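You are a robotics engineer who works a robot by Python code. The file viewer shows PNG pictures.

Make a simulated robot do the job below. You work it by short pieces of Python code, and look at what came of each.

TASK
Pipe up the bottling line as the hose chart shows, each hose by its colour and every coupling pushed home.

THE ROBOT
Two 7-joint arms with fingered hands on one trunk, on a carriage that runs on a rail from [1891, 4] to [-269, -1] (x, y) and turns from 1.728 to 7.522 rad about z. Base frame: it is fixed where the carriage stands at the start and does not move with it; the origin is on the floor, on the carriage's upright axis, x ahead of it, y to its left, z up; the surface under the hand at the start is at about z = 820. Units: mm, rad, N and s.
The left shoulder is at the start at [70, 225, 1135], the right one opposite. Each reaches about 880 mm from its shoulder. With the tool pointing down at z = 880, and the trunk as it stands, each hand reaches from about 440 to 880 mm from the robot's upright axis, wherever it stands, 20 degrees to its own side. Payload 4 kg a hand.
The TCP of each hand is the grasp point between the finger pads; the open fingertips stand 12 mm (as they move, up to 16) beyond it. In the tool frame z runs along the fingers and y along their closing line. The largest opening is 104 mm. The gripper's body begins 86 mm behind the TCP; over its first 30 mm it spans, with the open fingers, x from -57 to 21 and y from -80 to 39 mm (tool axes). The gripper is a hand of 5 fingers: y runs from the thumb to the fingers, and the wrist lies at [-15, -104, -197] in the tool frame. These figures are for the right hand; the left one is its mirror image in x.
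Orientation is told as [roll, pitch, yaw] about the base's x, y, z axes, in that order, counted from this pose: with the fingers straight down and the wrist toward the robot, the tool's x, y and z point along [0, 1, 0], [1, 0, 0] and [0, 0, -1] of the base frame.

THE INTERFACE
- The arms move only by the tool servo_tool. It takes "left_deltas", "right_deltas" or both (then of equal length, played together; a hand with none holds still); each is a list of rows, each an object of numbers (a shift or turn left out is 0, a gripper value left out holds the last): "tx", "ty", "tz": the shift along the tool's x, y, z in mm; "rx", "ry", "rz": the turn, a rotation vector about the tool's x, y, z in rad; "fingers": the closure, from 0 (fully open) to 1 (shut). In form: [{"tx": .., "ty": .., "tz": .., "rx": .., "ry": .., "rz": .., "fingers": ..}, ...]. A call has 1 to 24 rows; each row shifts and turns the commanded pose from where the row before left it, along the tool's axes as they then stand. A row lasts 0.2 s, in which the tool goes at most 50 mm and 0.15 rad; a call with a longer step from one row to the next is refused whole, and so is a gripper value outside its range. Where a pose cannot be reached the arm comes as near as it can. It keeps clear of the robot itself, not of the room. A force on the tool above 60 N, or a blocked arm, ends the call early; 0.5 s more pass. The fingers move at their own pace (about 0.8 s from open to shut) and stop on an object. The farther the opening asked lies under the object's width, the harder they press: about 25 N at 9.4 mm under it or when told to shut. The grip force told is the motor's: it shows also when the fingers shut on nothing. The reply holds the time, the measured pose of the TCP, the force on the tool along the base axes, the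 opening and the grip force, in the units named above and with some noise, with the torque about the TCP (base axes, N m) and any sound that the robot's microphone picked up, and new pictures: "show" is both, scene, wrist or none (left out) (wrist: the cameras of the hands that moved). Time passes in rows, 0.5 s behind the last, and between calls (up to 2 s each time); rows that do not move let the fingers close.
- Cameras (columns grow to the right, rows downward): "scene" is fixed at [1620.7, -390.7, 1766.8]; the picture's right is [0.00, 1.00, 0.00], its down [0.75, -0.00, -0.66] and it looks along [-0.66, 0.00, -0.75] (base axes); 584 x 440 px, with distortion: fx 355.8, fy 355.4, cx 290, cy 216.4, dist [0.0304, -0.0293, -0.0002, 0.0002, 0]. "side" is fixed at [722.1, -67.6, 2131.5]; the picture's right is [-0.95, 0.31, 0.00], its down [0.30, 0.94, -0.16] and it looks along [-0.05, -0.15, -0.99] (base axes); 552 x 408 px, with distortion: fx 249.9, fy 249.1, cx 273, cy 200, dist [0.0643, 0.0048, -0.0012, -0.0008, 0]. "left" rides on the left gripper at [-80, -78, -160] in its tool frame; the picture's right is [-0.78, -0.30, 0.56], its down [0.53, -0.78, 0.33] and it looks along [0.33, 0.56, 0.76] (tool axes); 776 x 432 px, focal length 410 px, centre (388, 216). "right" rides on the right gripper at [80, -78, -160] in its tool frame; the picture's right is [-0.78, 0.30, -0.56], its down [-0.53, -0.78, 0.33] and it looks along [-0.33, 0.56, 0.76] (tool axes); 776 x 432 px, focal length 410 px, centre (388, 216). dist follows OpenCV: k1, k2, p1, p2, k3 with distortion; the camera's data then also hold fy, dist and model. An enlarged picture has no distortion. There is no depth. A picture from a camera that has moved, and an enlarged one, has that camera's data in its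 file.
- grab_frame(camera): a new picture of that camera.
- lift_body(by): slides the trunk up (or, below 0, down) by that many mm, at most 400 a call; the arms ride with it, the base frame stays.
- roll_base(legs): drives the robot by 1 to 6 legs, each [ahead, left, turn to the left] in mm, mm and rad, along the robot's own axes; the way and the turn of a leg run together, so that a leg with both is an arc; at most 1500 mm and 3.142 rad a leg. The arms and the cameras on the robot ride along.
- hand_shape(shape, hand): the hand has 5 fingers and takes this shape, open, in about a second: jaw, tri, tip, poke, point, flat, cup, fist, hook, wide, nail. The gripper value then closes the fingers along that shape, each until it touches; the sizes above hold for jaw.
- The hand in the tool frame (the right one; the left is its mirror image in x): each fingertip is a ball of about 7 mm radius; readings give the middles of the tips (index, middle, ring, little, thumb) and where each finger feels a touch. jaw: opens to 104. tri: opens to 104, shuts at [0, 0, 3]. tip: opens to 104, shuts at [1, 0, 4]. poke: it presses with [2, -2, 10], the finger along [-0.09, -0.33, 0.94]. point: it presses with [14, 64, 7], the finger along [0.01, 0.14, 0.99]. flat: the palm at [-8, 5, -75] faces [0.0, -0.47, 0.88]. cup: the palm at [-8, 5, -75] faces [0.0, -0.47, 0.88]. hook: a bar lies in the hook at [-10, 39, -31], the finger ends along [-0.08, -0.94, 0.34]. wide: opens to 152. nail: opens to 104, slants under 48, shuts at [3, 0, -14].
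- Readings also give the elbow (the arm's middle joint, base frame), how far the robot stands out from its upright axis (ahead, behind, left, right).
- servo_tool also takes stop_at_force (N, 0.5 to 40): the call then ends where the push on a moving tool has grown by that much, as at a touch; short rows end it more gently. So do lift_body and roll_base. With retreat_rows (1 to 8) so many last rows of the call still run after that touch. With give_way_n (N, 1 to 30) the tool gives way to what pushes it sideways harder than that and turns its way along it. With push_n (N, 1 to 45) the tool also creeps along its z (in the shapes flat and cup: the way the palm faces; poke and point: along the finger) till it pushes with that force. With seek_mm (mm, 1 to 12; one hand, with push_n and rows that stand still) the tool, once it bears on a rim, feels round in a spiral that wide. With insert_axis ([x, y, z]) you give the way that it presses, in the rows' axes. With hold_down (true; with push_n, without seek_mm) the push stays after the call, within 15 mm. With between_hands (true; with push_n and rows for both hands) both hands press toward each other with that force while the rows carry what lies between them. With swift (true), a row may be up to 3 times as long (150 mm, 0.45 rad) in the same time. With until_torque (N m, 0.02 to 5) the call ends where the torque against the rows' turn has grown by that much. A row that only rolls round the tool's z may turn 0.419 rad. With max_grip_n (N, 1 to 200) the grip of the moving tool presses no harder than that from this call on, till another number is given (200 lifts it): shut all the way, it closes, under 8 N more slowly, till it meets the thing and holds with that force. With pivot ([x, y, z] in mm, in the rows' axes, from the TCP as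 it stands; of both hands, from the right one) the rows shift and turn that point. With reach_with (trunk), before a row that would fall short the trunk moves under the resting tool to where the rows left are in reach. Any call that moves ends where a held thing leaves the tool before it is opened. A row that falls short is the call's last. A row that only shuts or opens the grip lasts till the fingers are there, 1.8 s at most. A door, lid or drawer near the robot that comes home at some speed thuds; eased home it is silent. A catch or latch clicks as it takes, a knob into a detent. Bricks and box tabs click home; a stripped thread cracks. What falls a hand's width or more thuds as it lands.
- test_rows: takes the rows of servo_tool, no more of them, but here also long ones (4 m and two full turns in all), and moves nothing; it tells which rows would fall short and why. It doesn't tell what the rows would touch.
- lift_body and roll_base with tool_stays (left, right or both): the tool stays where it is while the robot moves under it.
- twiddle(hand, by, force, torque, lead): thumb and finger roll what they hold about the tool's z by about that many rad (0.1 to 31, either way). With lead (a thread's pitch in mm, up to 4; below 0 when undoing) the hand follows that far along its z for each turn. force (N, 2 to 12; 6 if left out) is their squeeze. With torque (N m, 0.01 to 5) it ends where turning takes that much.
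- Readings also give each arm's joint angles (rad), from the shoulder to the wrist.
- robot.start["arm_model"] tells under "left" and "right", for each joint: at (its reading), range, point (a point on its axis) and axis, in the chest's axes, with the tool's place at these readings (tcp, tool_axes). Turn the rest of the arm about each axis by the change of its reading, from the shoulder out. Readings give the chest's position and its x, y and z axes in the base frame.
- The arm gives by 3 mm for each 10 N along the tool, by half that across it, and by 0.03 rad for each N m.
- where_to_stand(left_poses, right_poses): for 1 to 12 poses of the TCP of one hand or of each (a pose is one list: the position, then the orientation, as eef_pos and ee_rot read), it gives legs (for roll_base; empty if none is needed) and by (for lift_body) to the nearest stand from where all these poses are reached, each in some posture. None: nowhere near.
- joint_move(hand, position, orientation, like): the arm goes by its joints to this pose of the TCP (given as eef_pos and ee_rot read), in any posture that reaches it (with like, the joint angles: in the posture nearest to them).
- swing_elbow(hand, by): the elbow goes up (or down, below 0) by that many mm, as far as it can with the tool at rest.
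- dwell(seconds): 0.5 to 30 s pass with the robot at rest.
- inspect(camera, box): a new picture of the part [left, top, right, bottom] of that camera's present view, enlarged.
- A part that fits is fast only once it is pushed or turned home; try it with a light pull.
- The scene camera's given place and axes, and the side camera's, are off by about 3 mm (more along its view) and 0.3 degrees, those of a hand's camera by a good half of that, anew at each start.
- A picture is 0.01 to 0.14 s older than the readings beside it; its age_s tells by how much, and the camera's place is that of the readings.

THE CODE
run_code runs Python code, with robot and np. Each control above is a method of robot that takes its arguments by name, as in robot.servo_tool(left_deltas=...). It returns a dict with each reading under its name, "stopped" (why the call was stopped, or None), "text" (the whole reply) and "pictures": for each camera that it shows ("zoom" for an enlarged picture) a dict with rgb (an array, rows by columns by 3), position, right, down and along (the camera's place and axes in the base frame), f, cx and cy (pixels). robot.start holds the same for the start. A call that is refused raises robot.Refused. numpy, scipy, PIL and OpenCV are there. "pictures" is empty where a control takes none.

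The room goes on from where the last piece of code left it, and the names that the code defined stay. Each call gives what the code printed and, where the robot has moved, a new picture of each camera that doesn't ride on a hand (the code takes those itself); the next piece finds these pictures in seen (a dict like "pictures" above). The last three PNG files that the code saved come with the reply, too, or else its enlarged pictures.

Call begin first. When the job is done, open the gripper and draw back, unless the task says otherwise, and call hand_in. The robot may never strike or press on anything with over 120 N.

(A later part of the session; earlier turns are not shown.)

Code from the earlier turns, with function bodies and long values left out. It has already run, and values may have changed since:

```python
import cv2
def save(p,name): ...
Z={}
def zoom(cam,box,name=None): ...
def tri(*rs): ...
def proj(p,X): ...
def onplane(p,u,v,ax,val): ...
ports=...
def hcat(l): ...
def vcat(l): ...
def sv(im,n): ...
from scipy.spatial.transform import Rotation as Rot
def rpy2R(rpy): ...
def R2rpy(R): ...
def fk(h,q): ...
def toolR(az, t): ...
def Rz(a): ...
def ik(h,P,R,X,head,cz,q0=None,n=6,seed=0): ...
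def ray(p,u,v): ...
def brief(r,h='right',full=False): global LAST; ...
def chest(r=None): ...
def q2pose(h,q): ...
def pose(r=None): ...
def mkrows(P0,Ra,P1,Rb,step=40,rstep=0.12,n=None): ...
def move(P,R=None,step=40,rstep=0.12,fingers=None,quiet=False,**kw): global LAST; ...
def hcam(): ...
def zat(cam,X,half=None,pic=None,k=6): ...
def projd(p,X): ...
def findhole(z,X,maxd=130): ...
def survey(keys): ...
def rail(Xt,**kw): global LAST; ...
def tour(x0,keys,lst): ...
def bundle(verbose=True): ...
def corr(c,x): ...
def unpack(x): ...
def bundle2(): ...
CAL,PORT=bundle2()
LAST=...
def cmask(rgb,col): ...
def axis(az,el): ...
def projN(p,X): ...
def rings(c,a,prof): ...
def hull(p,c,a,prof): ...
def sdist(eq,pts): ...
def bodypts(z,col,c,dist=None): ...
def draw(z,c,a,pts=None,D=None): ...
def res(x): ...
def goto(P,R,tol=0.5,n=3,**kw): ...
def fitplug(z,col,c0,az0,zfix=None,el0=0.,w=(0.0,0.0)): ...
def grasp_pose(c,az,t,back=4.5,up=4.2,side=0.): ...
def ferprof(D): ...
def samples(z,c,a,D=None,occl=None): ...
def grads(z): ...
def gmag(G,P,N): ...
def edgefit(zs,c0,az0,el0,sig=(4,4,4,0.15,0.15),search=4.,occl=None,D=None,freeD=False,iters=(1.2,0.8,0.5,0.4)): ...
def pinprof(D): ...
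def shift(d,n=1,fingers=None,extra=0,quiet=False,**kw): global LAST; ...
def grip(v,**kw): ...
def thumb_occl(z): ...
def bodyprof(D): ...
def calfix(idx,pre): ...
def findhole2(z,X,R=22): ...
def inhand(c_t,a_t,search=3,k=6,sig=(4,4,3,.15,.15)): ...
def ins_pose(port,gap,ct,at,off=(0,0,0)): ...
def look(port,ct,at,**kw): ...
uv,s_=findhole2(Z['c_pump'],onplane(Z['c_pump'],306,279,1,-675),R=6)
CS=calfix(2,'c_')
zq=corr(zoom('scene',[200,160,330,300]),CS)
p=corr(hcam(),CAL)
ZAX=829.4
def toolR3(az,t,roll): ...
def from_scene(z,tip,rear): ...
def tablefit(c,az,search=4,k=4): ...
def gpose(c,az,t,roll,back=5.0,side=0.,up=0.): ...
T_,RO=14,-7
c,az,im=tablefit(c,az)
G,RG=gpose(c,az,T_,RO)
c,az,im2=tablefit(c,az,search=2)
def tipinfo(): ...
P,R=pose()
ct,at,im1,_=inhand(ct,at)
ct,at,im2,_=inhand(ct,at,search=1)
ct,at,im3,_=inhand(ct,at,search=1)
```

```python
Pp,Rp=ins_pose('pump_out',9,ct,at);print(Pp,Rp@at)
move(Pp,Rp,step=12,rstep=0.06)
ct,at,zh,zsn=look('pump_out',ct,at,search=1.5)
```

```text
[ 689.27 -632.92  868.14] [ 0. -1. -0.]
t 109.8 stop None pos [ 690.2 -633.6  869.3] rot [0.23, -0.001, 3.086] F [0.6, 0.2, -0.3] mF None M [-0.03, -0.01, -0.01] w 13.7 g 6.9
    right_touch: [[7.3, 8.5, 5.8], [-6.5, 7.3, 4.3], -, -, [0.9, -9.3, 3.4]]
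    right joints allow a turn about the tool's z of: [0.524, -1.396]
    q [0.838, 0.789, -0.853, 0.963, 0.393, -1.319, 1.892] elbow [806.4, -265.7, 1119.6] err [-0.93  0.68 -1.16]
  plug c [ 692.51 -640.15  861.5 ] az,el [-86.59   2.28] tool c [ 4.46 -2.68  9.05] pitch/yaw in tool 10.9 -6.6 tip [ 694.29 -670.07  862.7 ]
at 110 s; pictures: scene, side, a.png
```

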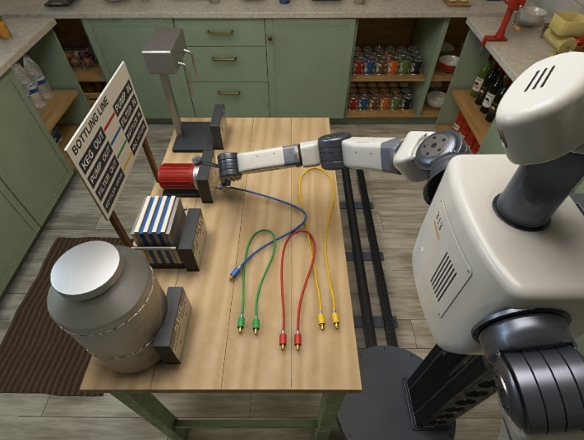

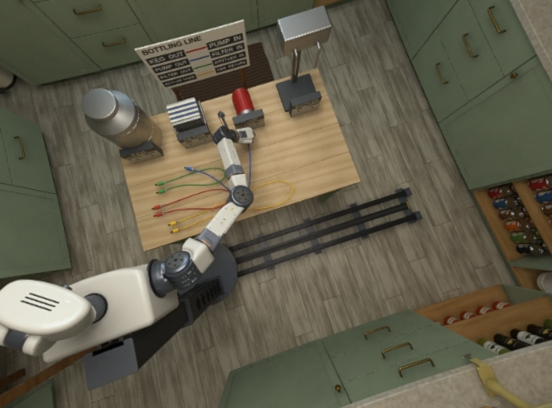

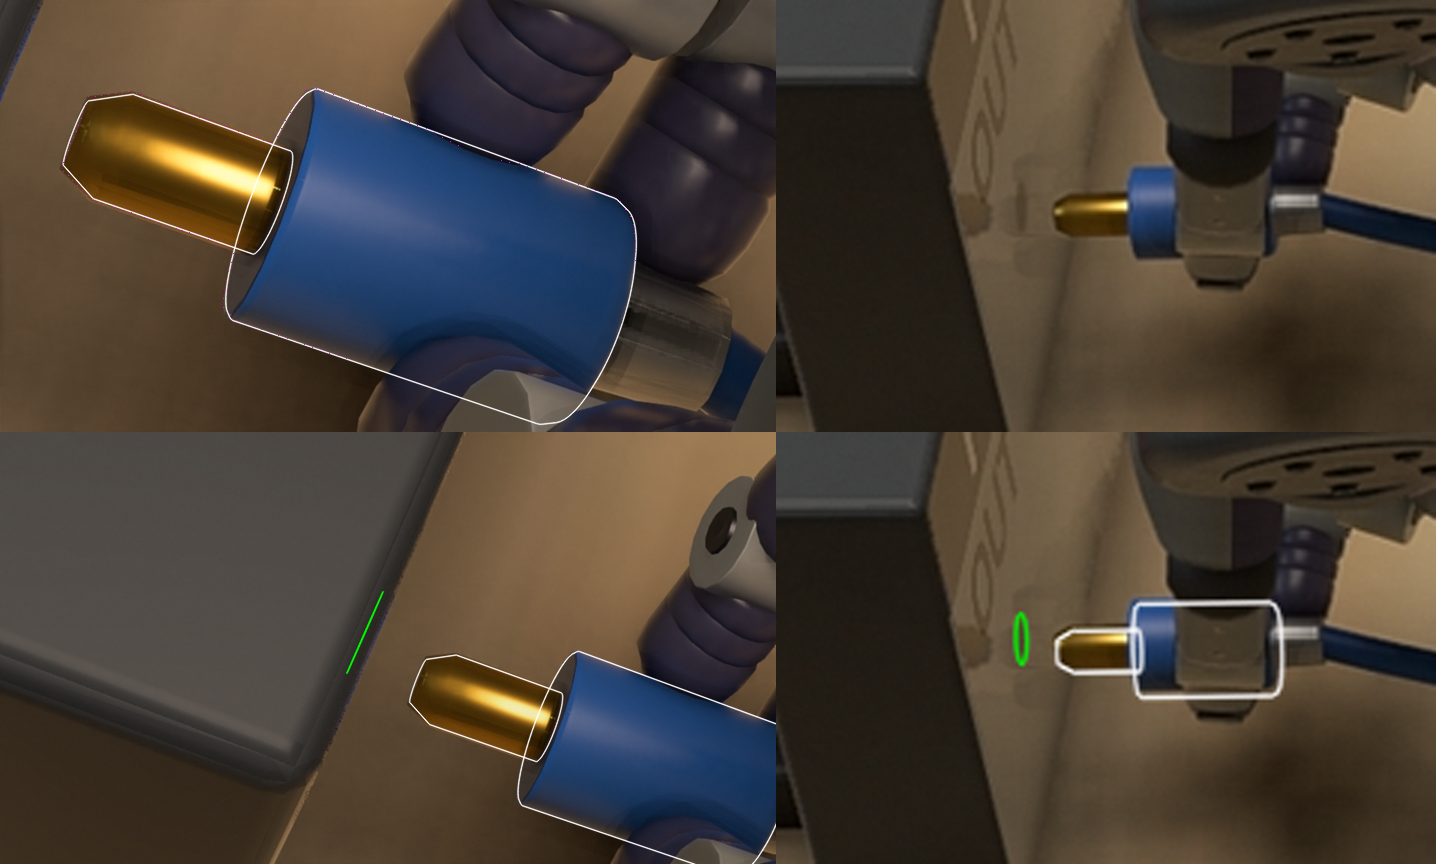

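```python
P,R=pose();tip=P+R@(ct+at*30)
Rn=Rz(np.radians(-3.4))@R;Pn=tip+[-3.0,-3,0.3]-Rn@(ct+at*30)
move(Pn,Rn)
shift([0,-12,0],n=6,stop_at_force=3)
ct,at,zh,zsn=look('pump_out',ct,at,search=0)
```

```text
t 110.4 stop None pos [ 690.4 -635.7  867.5] rot [0.232, -0.001, 3.02] F [-0.3, -0.5, -1.0] mF None M [0.02, 0.01, 0.01] w 14.4 g 7.6
    right_touch: [[7.7, 8.2, 6.5], [-7.5, 8.7, 3.7], -, -, [1.3, -8.7, 3.8]]
    right joints allow a turn about the tool's z of: [0.524, -1.396]
    q [0.86, 0.756, -0.85, 0.909, 0.377, -1.344, 1.925] elbow [811.9, -273.1, 1116.6] err [-1.03 -0.72  2.1 ]
t 111.9 stop None pos [ 688.3 -646.2  869.6] rot [0.231, 0.0, 3.022] F [-0.6, 2.5, 0.1] mF None M [0.03, -0.03, -0.01] w 14.6 g 7.8
    right_touch: [[8.1, 8.5, 5.1], [-5.7, 9.8, 3.8], -, -, [0.2, -8.7, 3.7]]
    right joints allow a turn about the tool's z of: [0.349, -1.396]
  plug c [ 688.93 -651.84  861.66] az,el [-86.13   2.97] tool c [ 3.56 -1.3   8.99] pitch/yaw in tool 10.2 -10.7 tip [ 690.95 -681.73  863.21]
at 112 s; pictures: scene, side, a.png
```

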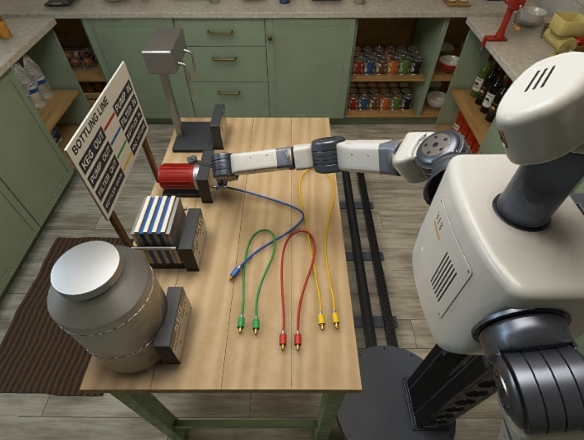

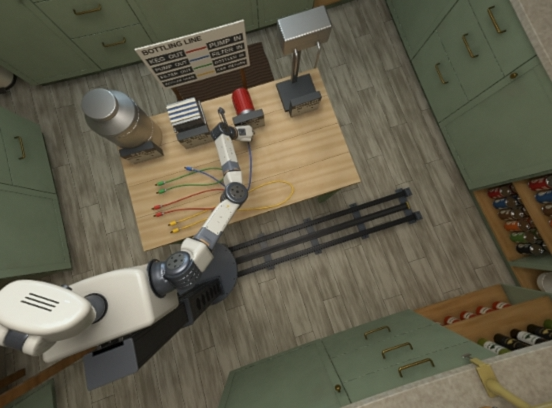

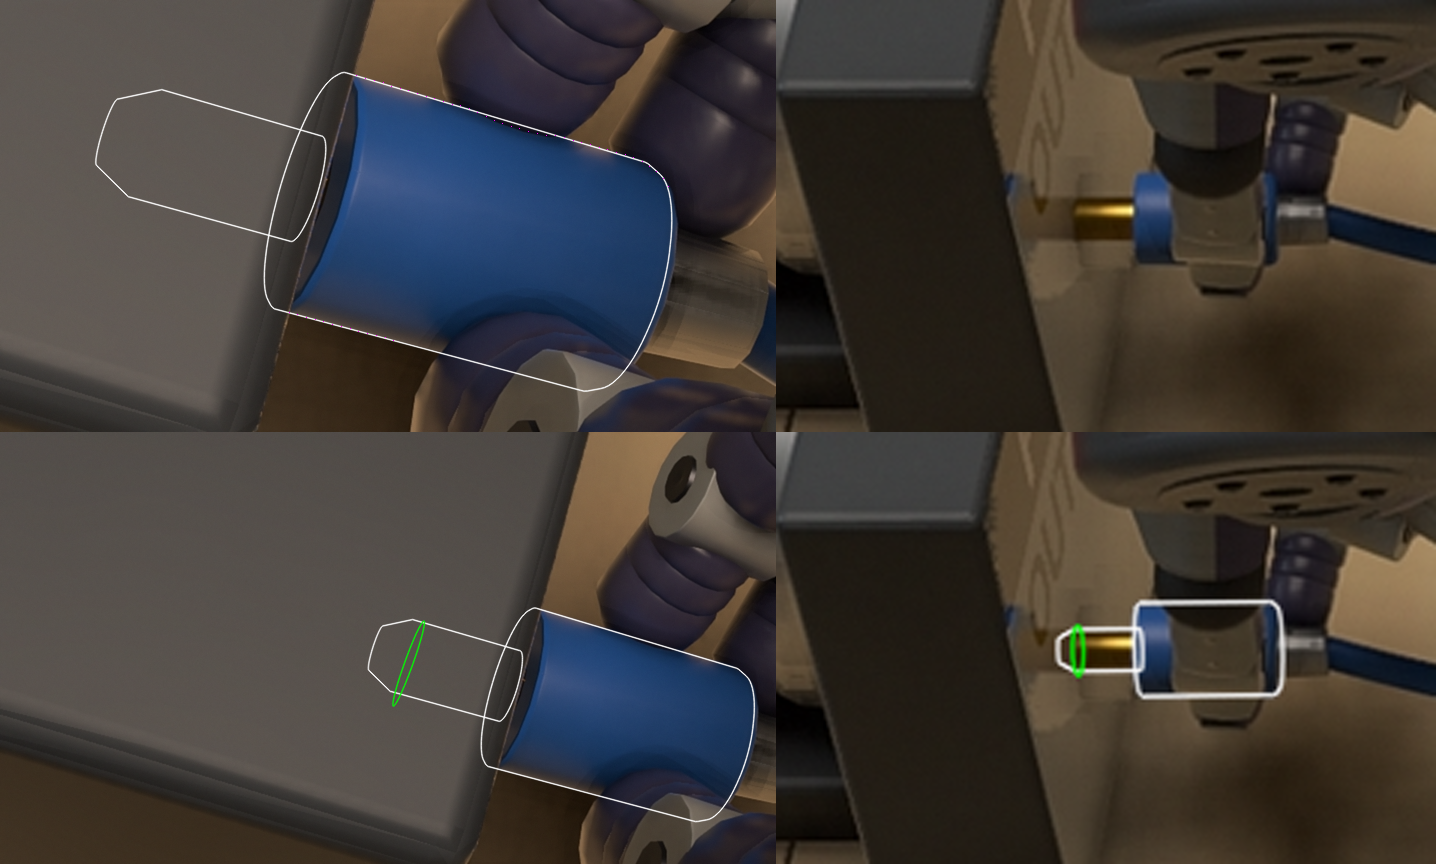

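```python
shift([1.8,-6,0],n=3,stop_at_force=10,max_grip_n=14)
ct,at,zh,zsn=look('pump_out',ct,at,search=0)
```

```text
t 112.9 stop None pos [ 687.8 -648.4  868.2] rot [0.226, -0.003, 3.013] F [-0.8, 10.5, 0.9] mF None M [0.03, -0.01, -0.08] w 13.4 g 13.2
    right_touch: [[8.1, 7.4, 5.2], [-6.5, 9.9, 3.8], -, -, [-0.5, -8.5, 4.2]]
    right joints allow a turn about the tool's z of: [0.349, -1.396]
  plug c [ 689.54 -653.59  861.79] az,el [-82.82   8.4 ] tool c [ 3.37 -2.41  7.34] pitch/yaw in tool 4.2 -14.4 tip [ 693.25 -683.04  866.17]
at 113 s; pictures: scene, side, a.png
```

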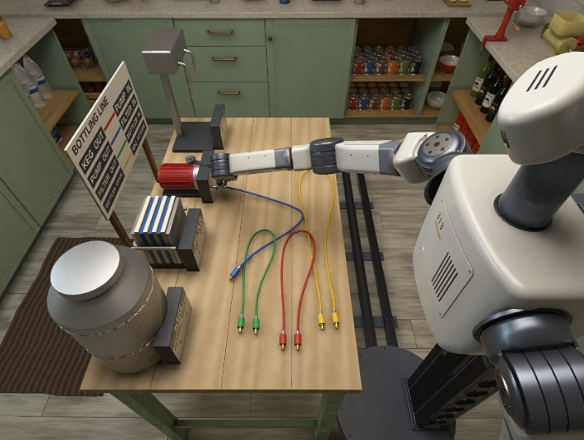

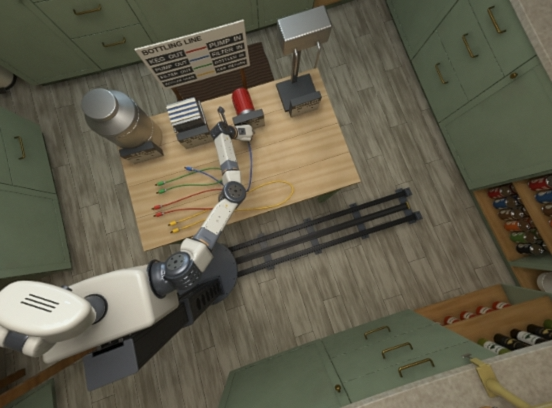

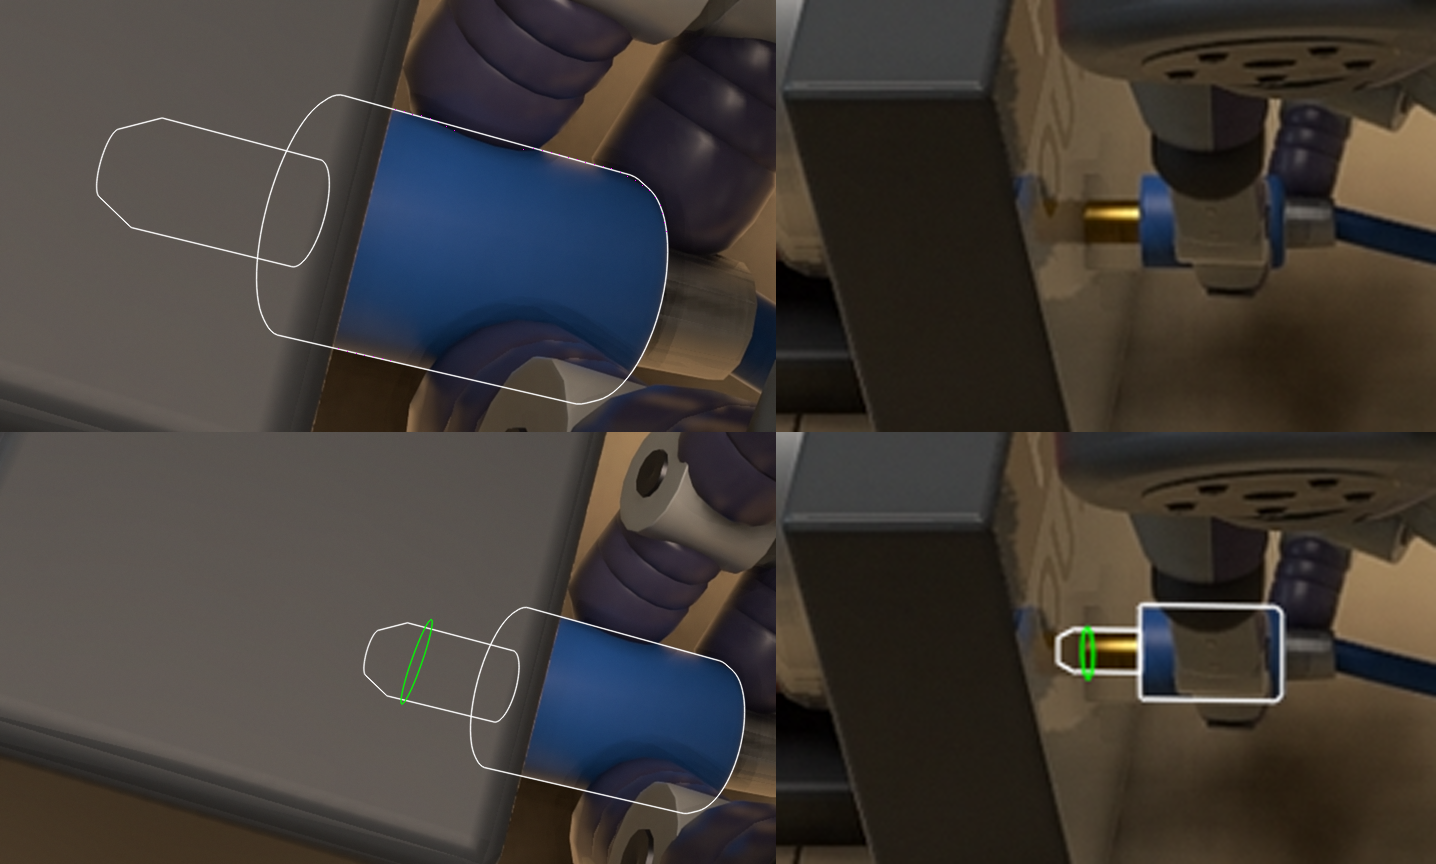

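```python
def side_view(port,k=6):
    zsn=corr(zat('scene',PORT[port]+[0,18,0]),CS);u,v=proj(zsn,PORT[port]+[0,18,0]).astype(int)
    i=zsn['rgb'].copy()
    big=cv2.resize(np.pad(i,((80,80),(110,110),(0,0)))[v+26:v+134,u+30:u+190],None,fx=4,fy=4,interpolation=cv2.INTER_CUBIC)
    return big
ims=[side_view('pump_out')]
shift([2.5,0,0],n=2,extra=2,stop_at_force=8)
ims.append(side_view('pump_out'))
shift([0.5,-2.5,0],n=2,extra=2,stop_at_force=8)
ims.append(side_view('pump_out'))
z=corr(zat('right',PORT['pump_out']+[0,25,0],k=4),CAL)
sv(vcat([hcat(ims[:2]),hcat([ims[2],z['rgb']])]),'a.png')
```

```text
t 114.2 stop None pos [ 691.5 -650.1  869.2] rot [0.23, -0.003, 3.02] F [-2.7, 5.0, 1.3] mF [-1.63, 4.8, 1.77] M [-0.03, 0.04, -0.03] w 13.7 g 13.9
    right_touch: [[6.8, 9.1, 6.2], [-7.1, 9.5, 4.7], -, -, [-1.1, -7.9, 3.3]]
    right joints allow a turn about the tool's z of: [0.349, -1.396]
t 115.1 stop None pos [ 691.  -650.4  868.9] rot [0.225, -0.003, 3.017] F [-0.7, 10.3, 2.8] mF [-0.92, 9.8, 2.81] M [0.04, -0.02, -0.08] w 13.6 g 14.0
    right_touch: [[6.5, 8.8, 5.4], [-6.0, 10.1, 4.1], -, -, [-0.1, -7.9, 4.3]]
    right joints allow a turn about the tool's z of: [0.349, -1.396]
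at 115 s; pictures: scene, side, a.png
```

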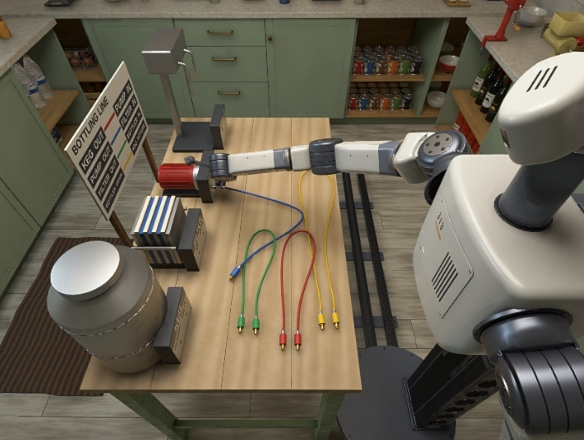

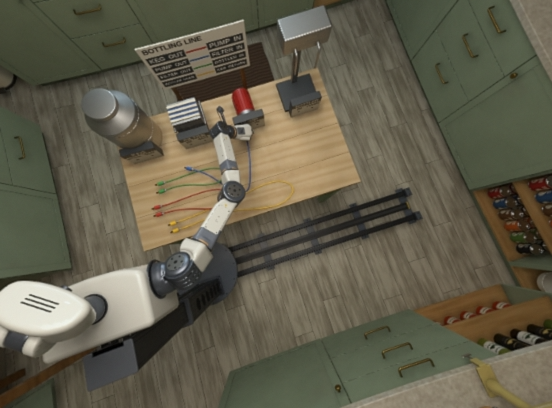

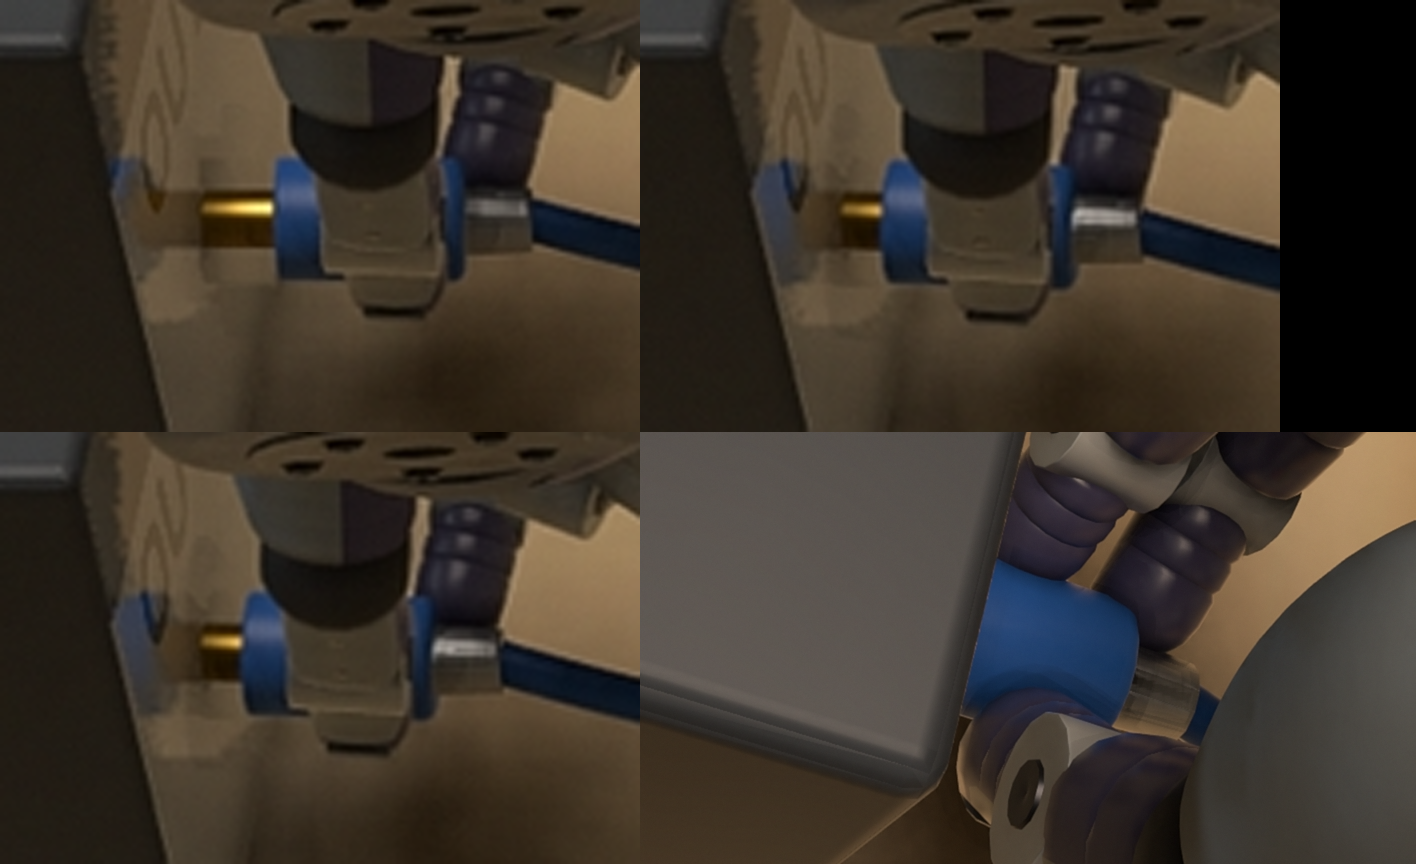

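```python
shift([-0.5,0,1.8],n=2,extra=2,stop_at_force=8)
ims=[side_view('pump_out')]
shift([0,-3,0],n=2,extra=2,stop_at_force=8)
ims.append(side_view('pump_out'))
z=corr(zat('right',PORT['pump_out']+[0,25,0],k=4),CAL)
sv(vcat([hcat(ims[:2]),z['rgb']]),'a.png')
```

```text
t 116.1 stop None pos [ 691.  -650.4  869.7] rot [0.225, -0.003, 3.017] F [-0.9, 8.7, 1.1] mF [-1.08, 8.35, 0.77] M [0.02, -0.04, -0.06] w 13.6 g 13.7
    right_touch: [[7.3, 8.4, 6.6], [-5.8, 9.6, 3.4], -, -, [-0.1, -8.1, 3.7]]
    right joints allow a turn about the tool's z of: [0.349, -1.396]
t 117.1 stop None pos [ 689.  -652.4  870.8] rot [0.223, -0.003, 3.016] F [0.1, 11.8, 0.5] mF [-0.82, 11.06, 0.07] M [0.05, -0.01, -0.09] w 13.7 g 13.8
    right_touch: [[7.5, 7.5, 4.8], [-5.9, 10.1, 2.9], -, -, [0.1, -8.1, 4.2]]
    right joints allow a turn about the tool's z of: [0.349, -1.396]
at 117 s; pictures: scene, side, a.png
```

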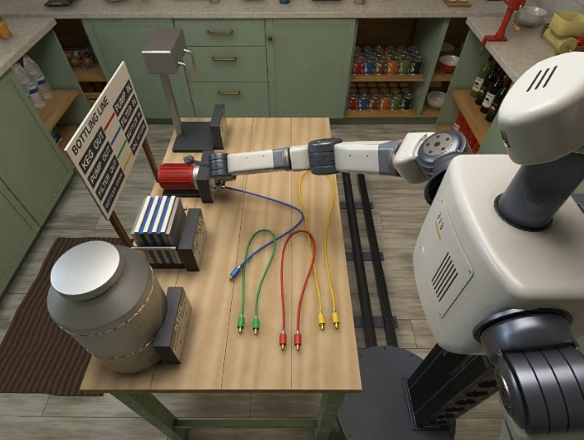

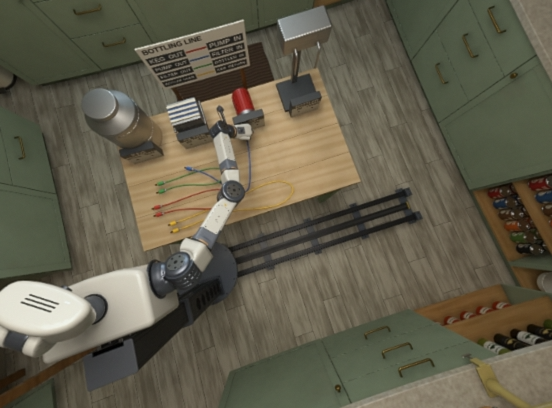

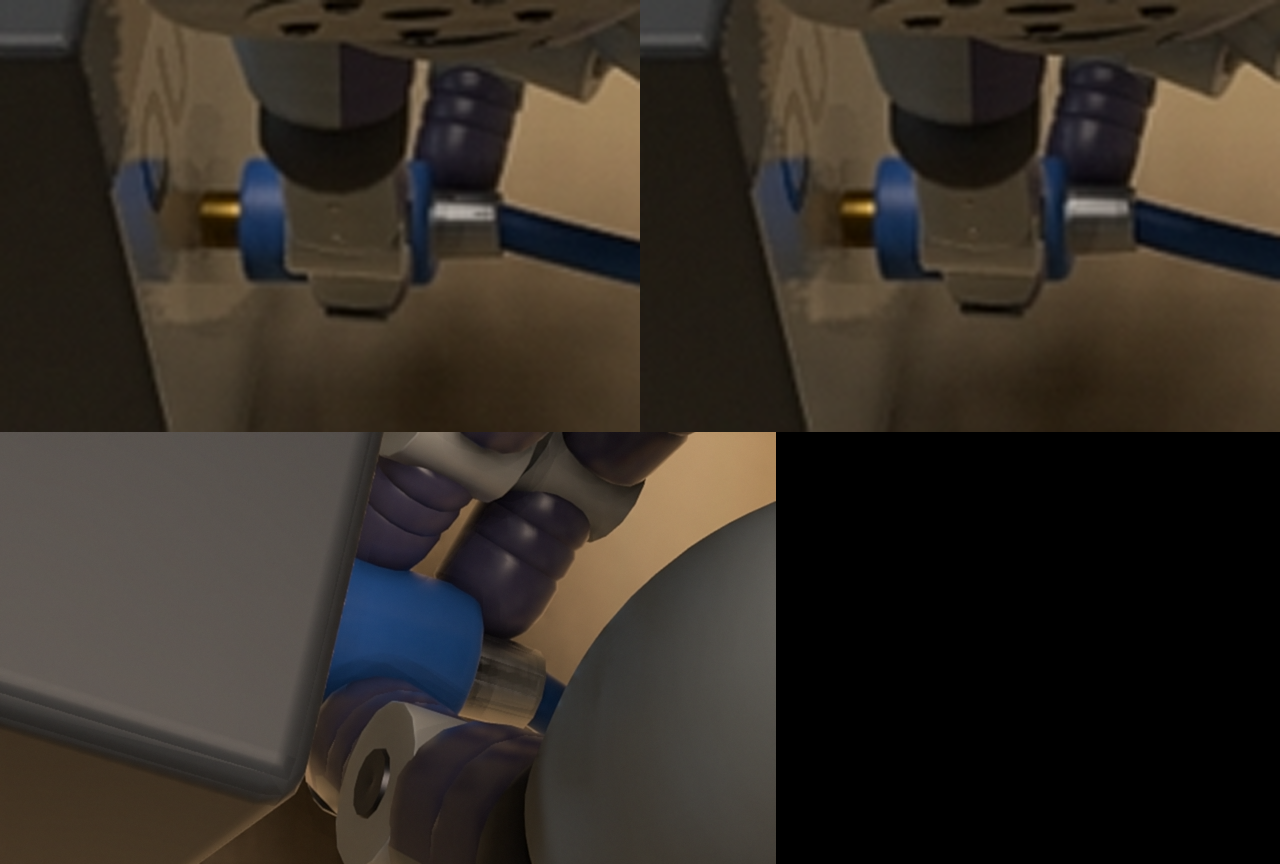

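```python
ims=[]
for i in range(2):
    shift([0,-4,0],n=3,extra=2,stop_at_force=10,max_grip_n=18)
    ims.append(side_view('pump_out'))
    if LAST['right_contact_force'][1]>20: break
z=corr(zat('right',PORT['pump_out']+[0,25,0],k=4),CAL)
sv(vcat([hcat(ims[:2]),z['rgb']]),'a.png')
```

```text
t 118.3 stop None pos [ 690.1 -653.9  872.5] rot [0.224, -0.005, 3.014] F [0.2, 15.9, 1.9] mF [-0.55, 15.82, 1.78] M [0.07, -0.03, -0.1] w 13.0 g 18.7
    right_touch: [[6.8, 7.8, 5.0], [-6.1, 9.1, 4.1], -, -, [-0.5, -8.1, 4.0]]
    right joints allow a turn about the tool's z of: [0.349, -1.396]
t 119.5 stop None pos [ 688.9 -658.6  871.8] rot [0.224, -0.005, 3.012] F [-0.8, 15.1, 3.1] mF [-0.7, 15.81, 2.86] M [0.08, 0.0, -0.09] w 12.4 g 18.3
    right_touch: [[7.0, 8.0, 5.9], [-7.1, 9.8, 3.3], -, -, [-1.0, -7.8, 3.9]]
    right joints allow a turn about the tool's z of: [0.175, -1.396]
    heard: snap
at 120 s; pictures: scene, side, a.png
```

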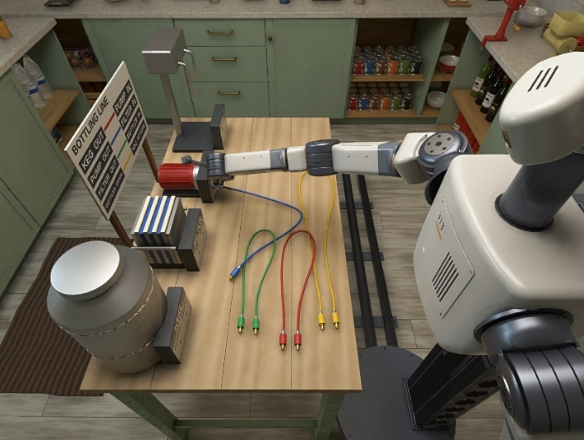

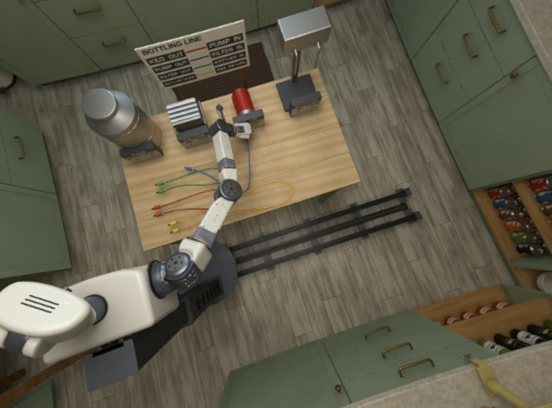

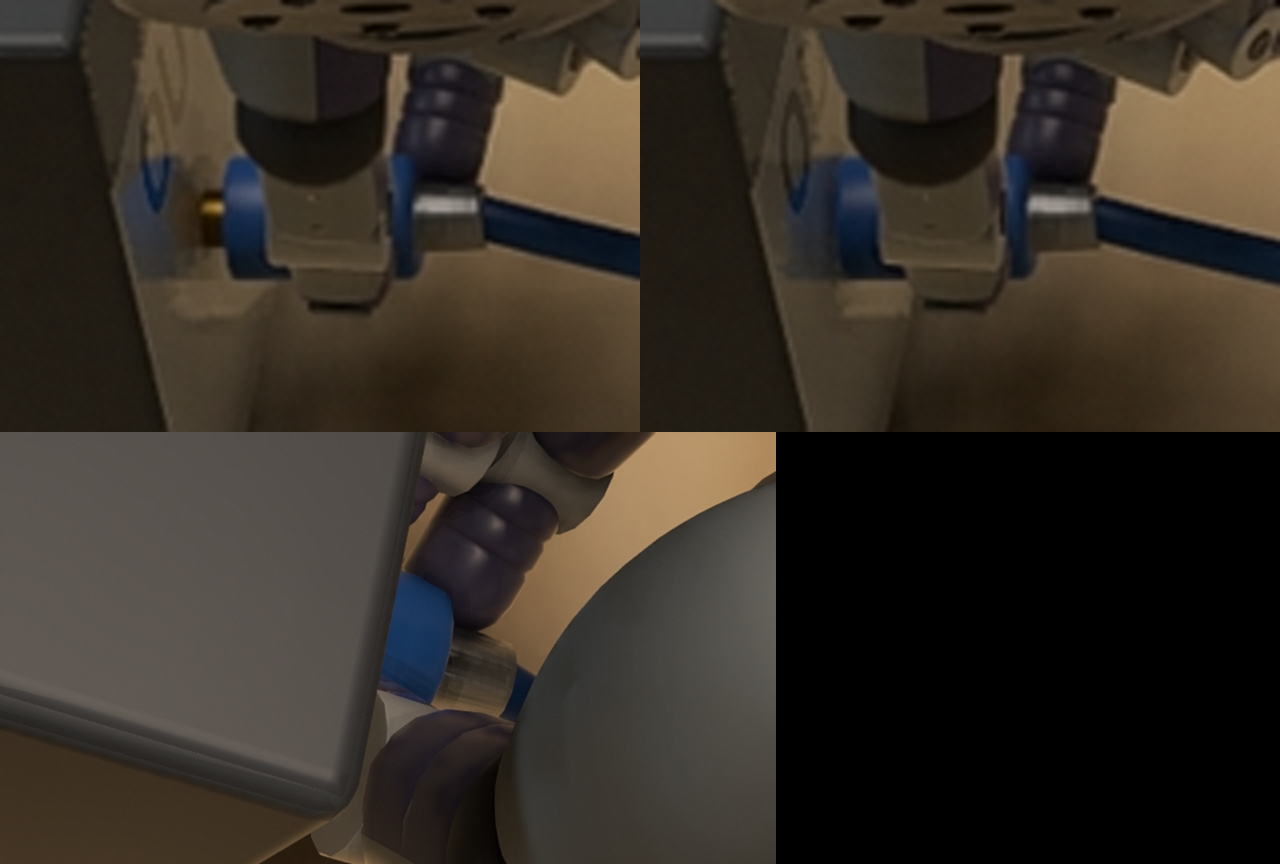

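```python
def pulltest(lim=-2.5):
    for i in range(8):
        Fy=(LAST.get('right_mean force') or LAST['right_contact_force'])[1]
        if Fy<lim: break
        shift([0,float(np.clip((Fy+3.5)*0.3,1.0,4)),0],extra=2,quiet=True);print('    pull',LAST['right_eef_pos'],LAST.get('right_mean force'),[l for l in LAST['text'].split('\n') if 'heard' in l])
pulltest()
ims=[side_view('pump_out')]
grip(0.66)
shift([0,15,45],n=4,stop_at_force=6)
shift([0,30,30],n=2)
ims.append(side_view('pump_out'))
z=corr(zat('right',PORT['pump_out']+[0,20,0],k=4),CAL)
sv(vcat([hcat(ims[:2]),z['rgb']]),'a.png')
```

```text
pull [690.7, -657.2, 872.1] [-1.37, 10.1, 1.83] []
    pull [692.3, -655.6, 871.9] [-2.32, 4.31, 1.71] []
    pull [692.7, -655.2, 871.8] [-3.43, 0.79, 1.48] []
    pull [692.8, -655.3, 871.8] [-2.99, -2.0, 1.33] []
    pull [691.6, -656.5, 872.7] [-2.66, -3.74, 0.69] []
t 125.2 stop None pos [ 691.7 -656.4  873.1] rot [0.236, -0.004, 3.021] F [0.4, -0.6, 0.6] mF [-0.35, -0.07, -0.34] M [0.03, -0.02, 0.05] w 35.2 g 0.0
    right joints allow a turn about the tool's z of: [0.349, -1.396]
    tips [[8.6, 25.1, 4.1], [-7.8, 24.9, 4.8], [-1.0, -25.5, 3.1]]
t 127.6 stop None pos [ 692.1 -638.7  916. ] rot [0.236, -0.004, 3.021] F [0.4, -0.1, 0.1] mF None M [-0.01, 0.02, -0.02] w 34.4 g 0.0
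    right joints allow a turn about the tool's z of: [0.698, -1.396]
t 128.4 stop None pos [ 693.1 -608.8  946.5] rot [0.238, -0.004, 3.021] F [0.1, 0.2, -0.3] mF None M [-0.01, 0.01, -0.01] w 34.3 g 0.0
    right joints allow a turn about the tool's z of: [1.047, -1.396]
at 128 s; pictures: scene, side, a.png
```

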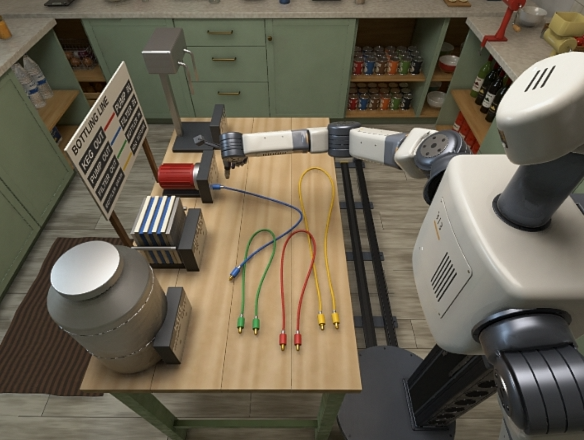

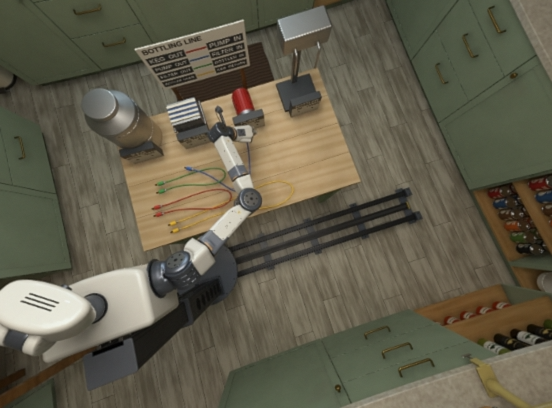

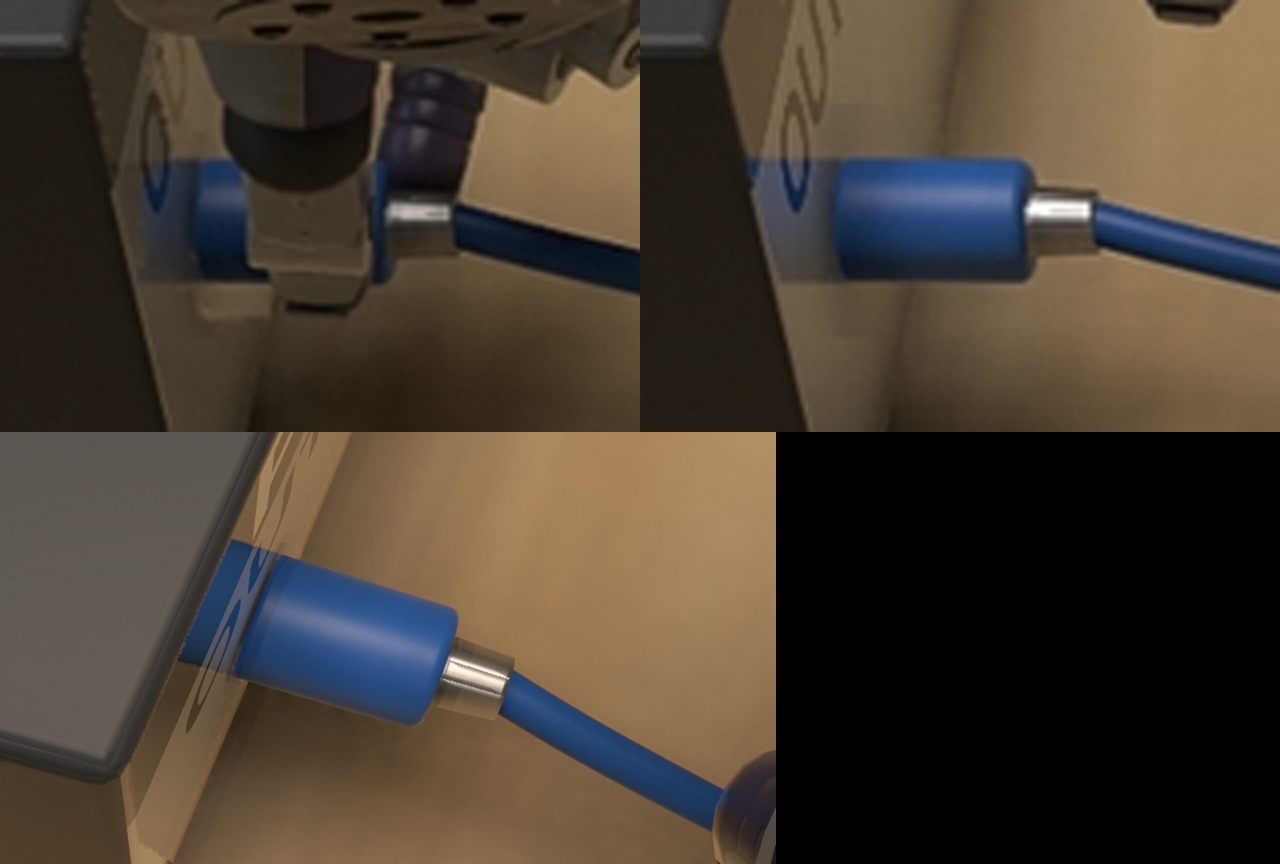

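```python
move([720,-560,960],toolR(np.radians(-60),np.radians(14)),quiet=True)
zq=corr(zoom('scene',[200,200,330,350]),CS);sv(cv2.resize(zq['rgb'],None,fx=2,fy=2,interpolation=cv2.INTER_CUBIC),'a.png')
rail(1500)
```

```text
t 132.3 stop None pos [ 964.6 -558.8  961. ] rot [0.239, 0.004, -2.618] F [0.6, -0.5, -0.1] mF None M [-0.04, 0.01, 0.0] w 34.3 g 0.0
    base [1498.3, 5.9, -1.563] [1502.1, 3.8, 1276.4]
at 132 s; pictures: scene, side, a.png
```

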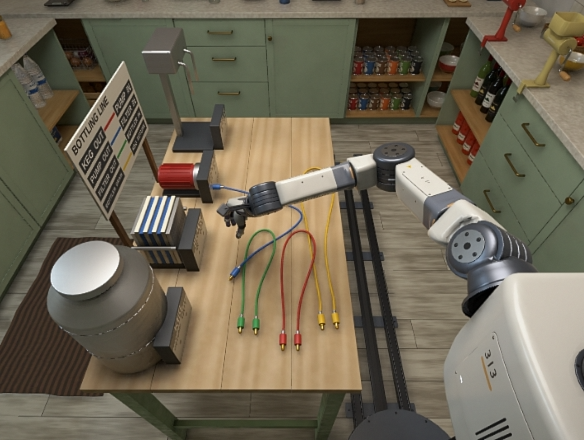

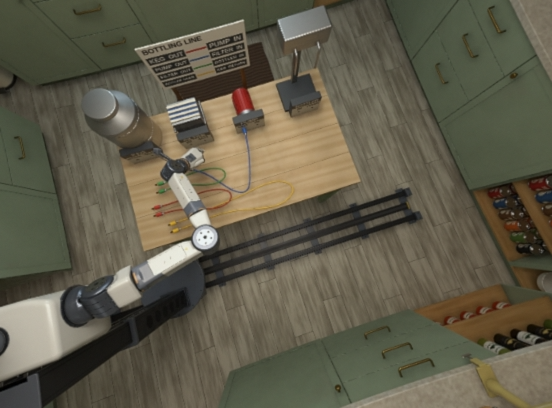

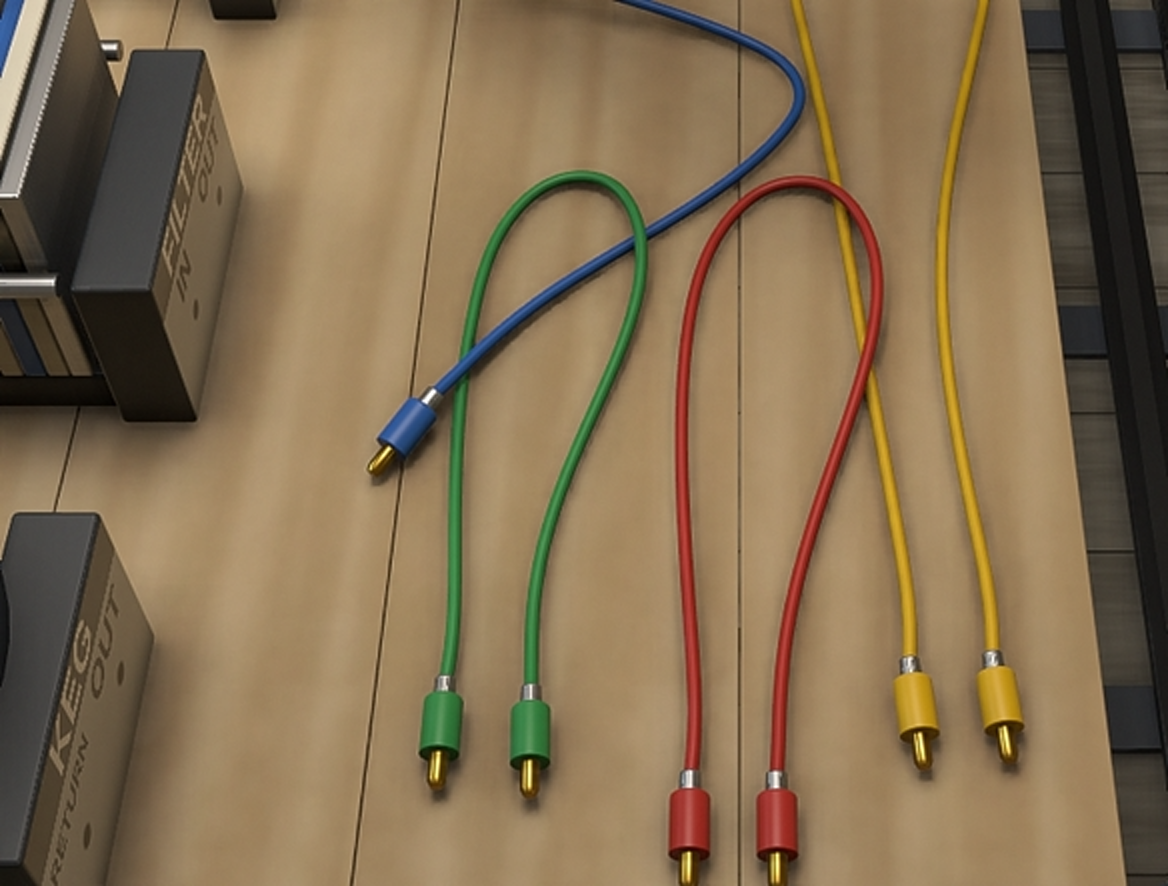

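```python
def approach(c,az,t=14,roll=-7,back=4.3,side=0.,op=0.71):
    G,RG=gpose(c,az,t,roll,back,side)
    r=move(G+[0,0,30],RG,fingers=op)
    c,az,im=tablefit(c,az)
    G,RG=gpose(c,az,t,roll,back,side)
    r=move(G+[0,0,10],RG,step=10,stop_at_force=4)
    c,az,im2=tablefit(c,az,search=2)
    sv(hcat([im,im2]),'a.png');return c,az
c,az=from_scene(zq,(371/2,472/2),(437/2,391/2));print(c,np.degrees(az))
for uv in [(460,400),(455,500),(600,400),(560,480),(535,580),(645,250)]: print(onplane(zq,uv[0]/2,uv[1]/2,2,823.5))
c,az=approach(c,az,side=1.0)
```

```text
len 56.97200715428008
[1031.31 -565.24  829.4 ] -30.750390381467618
[1011.34 -540.64  823.5 ]
[1071.35 -537.97  823.5 ]
[1011.33 -466.75  823.5 ]
[1059.68 -485.17  823.5 ]
[1116.36 -494.39  823.5 ]
[ 912.57 -445.88  823.5 ]
t 133.8 stop None pos [1027.3 -564.1  862.1] rot [0.242, -0.122, -2.107] F [-0.4, -0.1, -0.2] mF None M [-0.05, 0.0, 0.0] w 30.9 g 0.0
    right joints allow a turn about the tool's z of: [2.793, -0.349]
    q [0.417, 1.204, -0.841, 1.588, 0.466, -0.625, 1.401] elbow [962.5, -134.2, 1157.6] err [-0.3   0.03  0.97]
  table plug [1031.96 -565.    829.88] [-29.65  -0.91] rel TCP fwd 4.5 right -1.5 up -32.2
t 135.0 stop None pos [1027.7 -563.7  841.4] rot [0.242, -0.122, -2.09] F [-1.5, 0.5, -0.4] mF None M [-0.02, 0.0, -0.03] w 30.9 g 0.1
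    right joints allow a turn about the tool's z of: [2.793, -0.349]
    q [0.401, 1.173, -0.846, 1.539, 0.445, -0.579, 1.391] elbow [968.2, -140.1, 1146.7] err [-0.07 -0.22  1.67]
  table plug [1031.72 -566.12  830.67] [-29.42  -0.89] rel TCP fwd 4.7 right 0.1 up -10.7
at 135 s; pictures: scene, side, a.png
```

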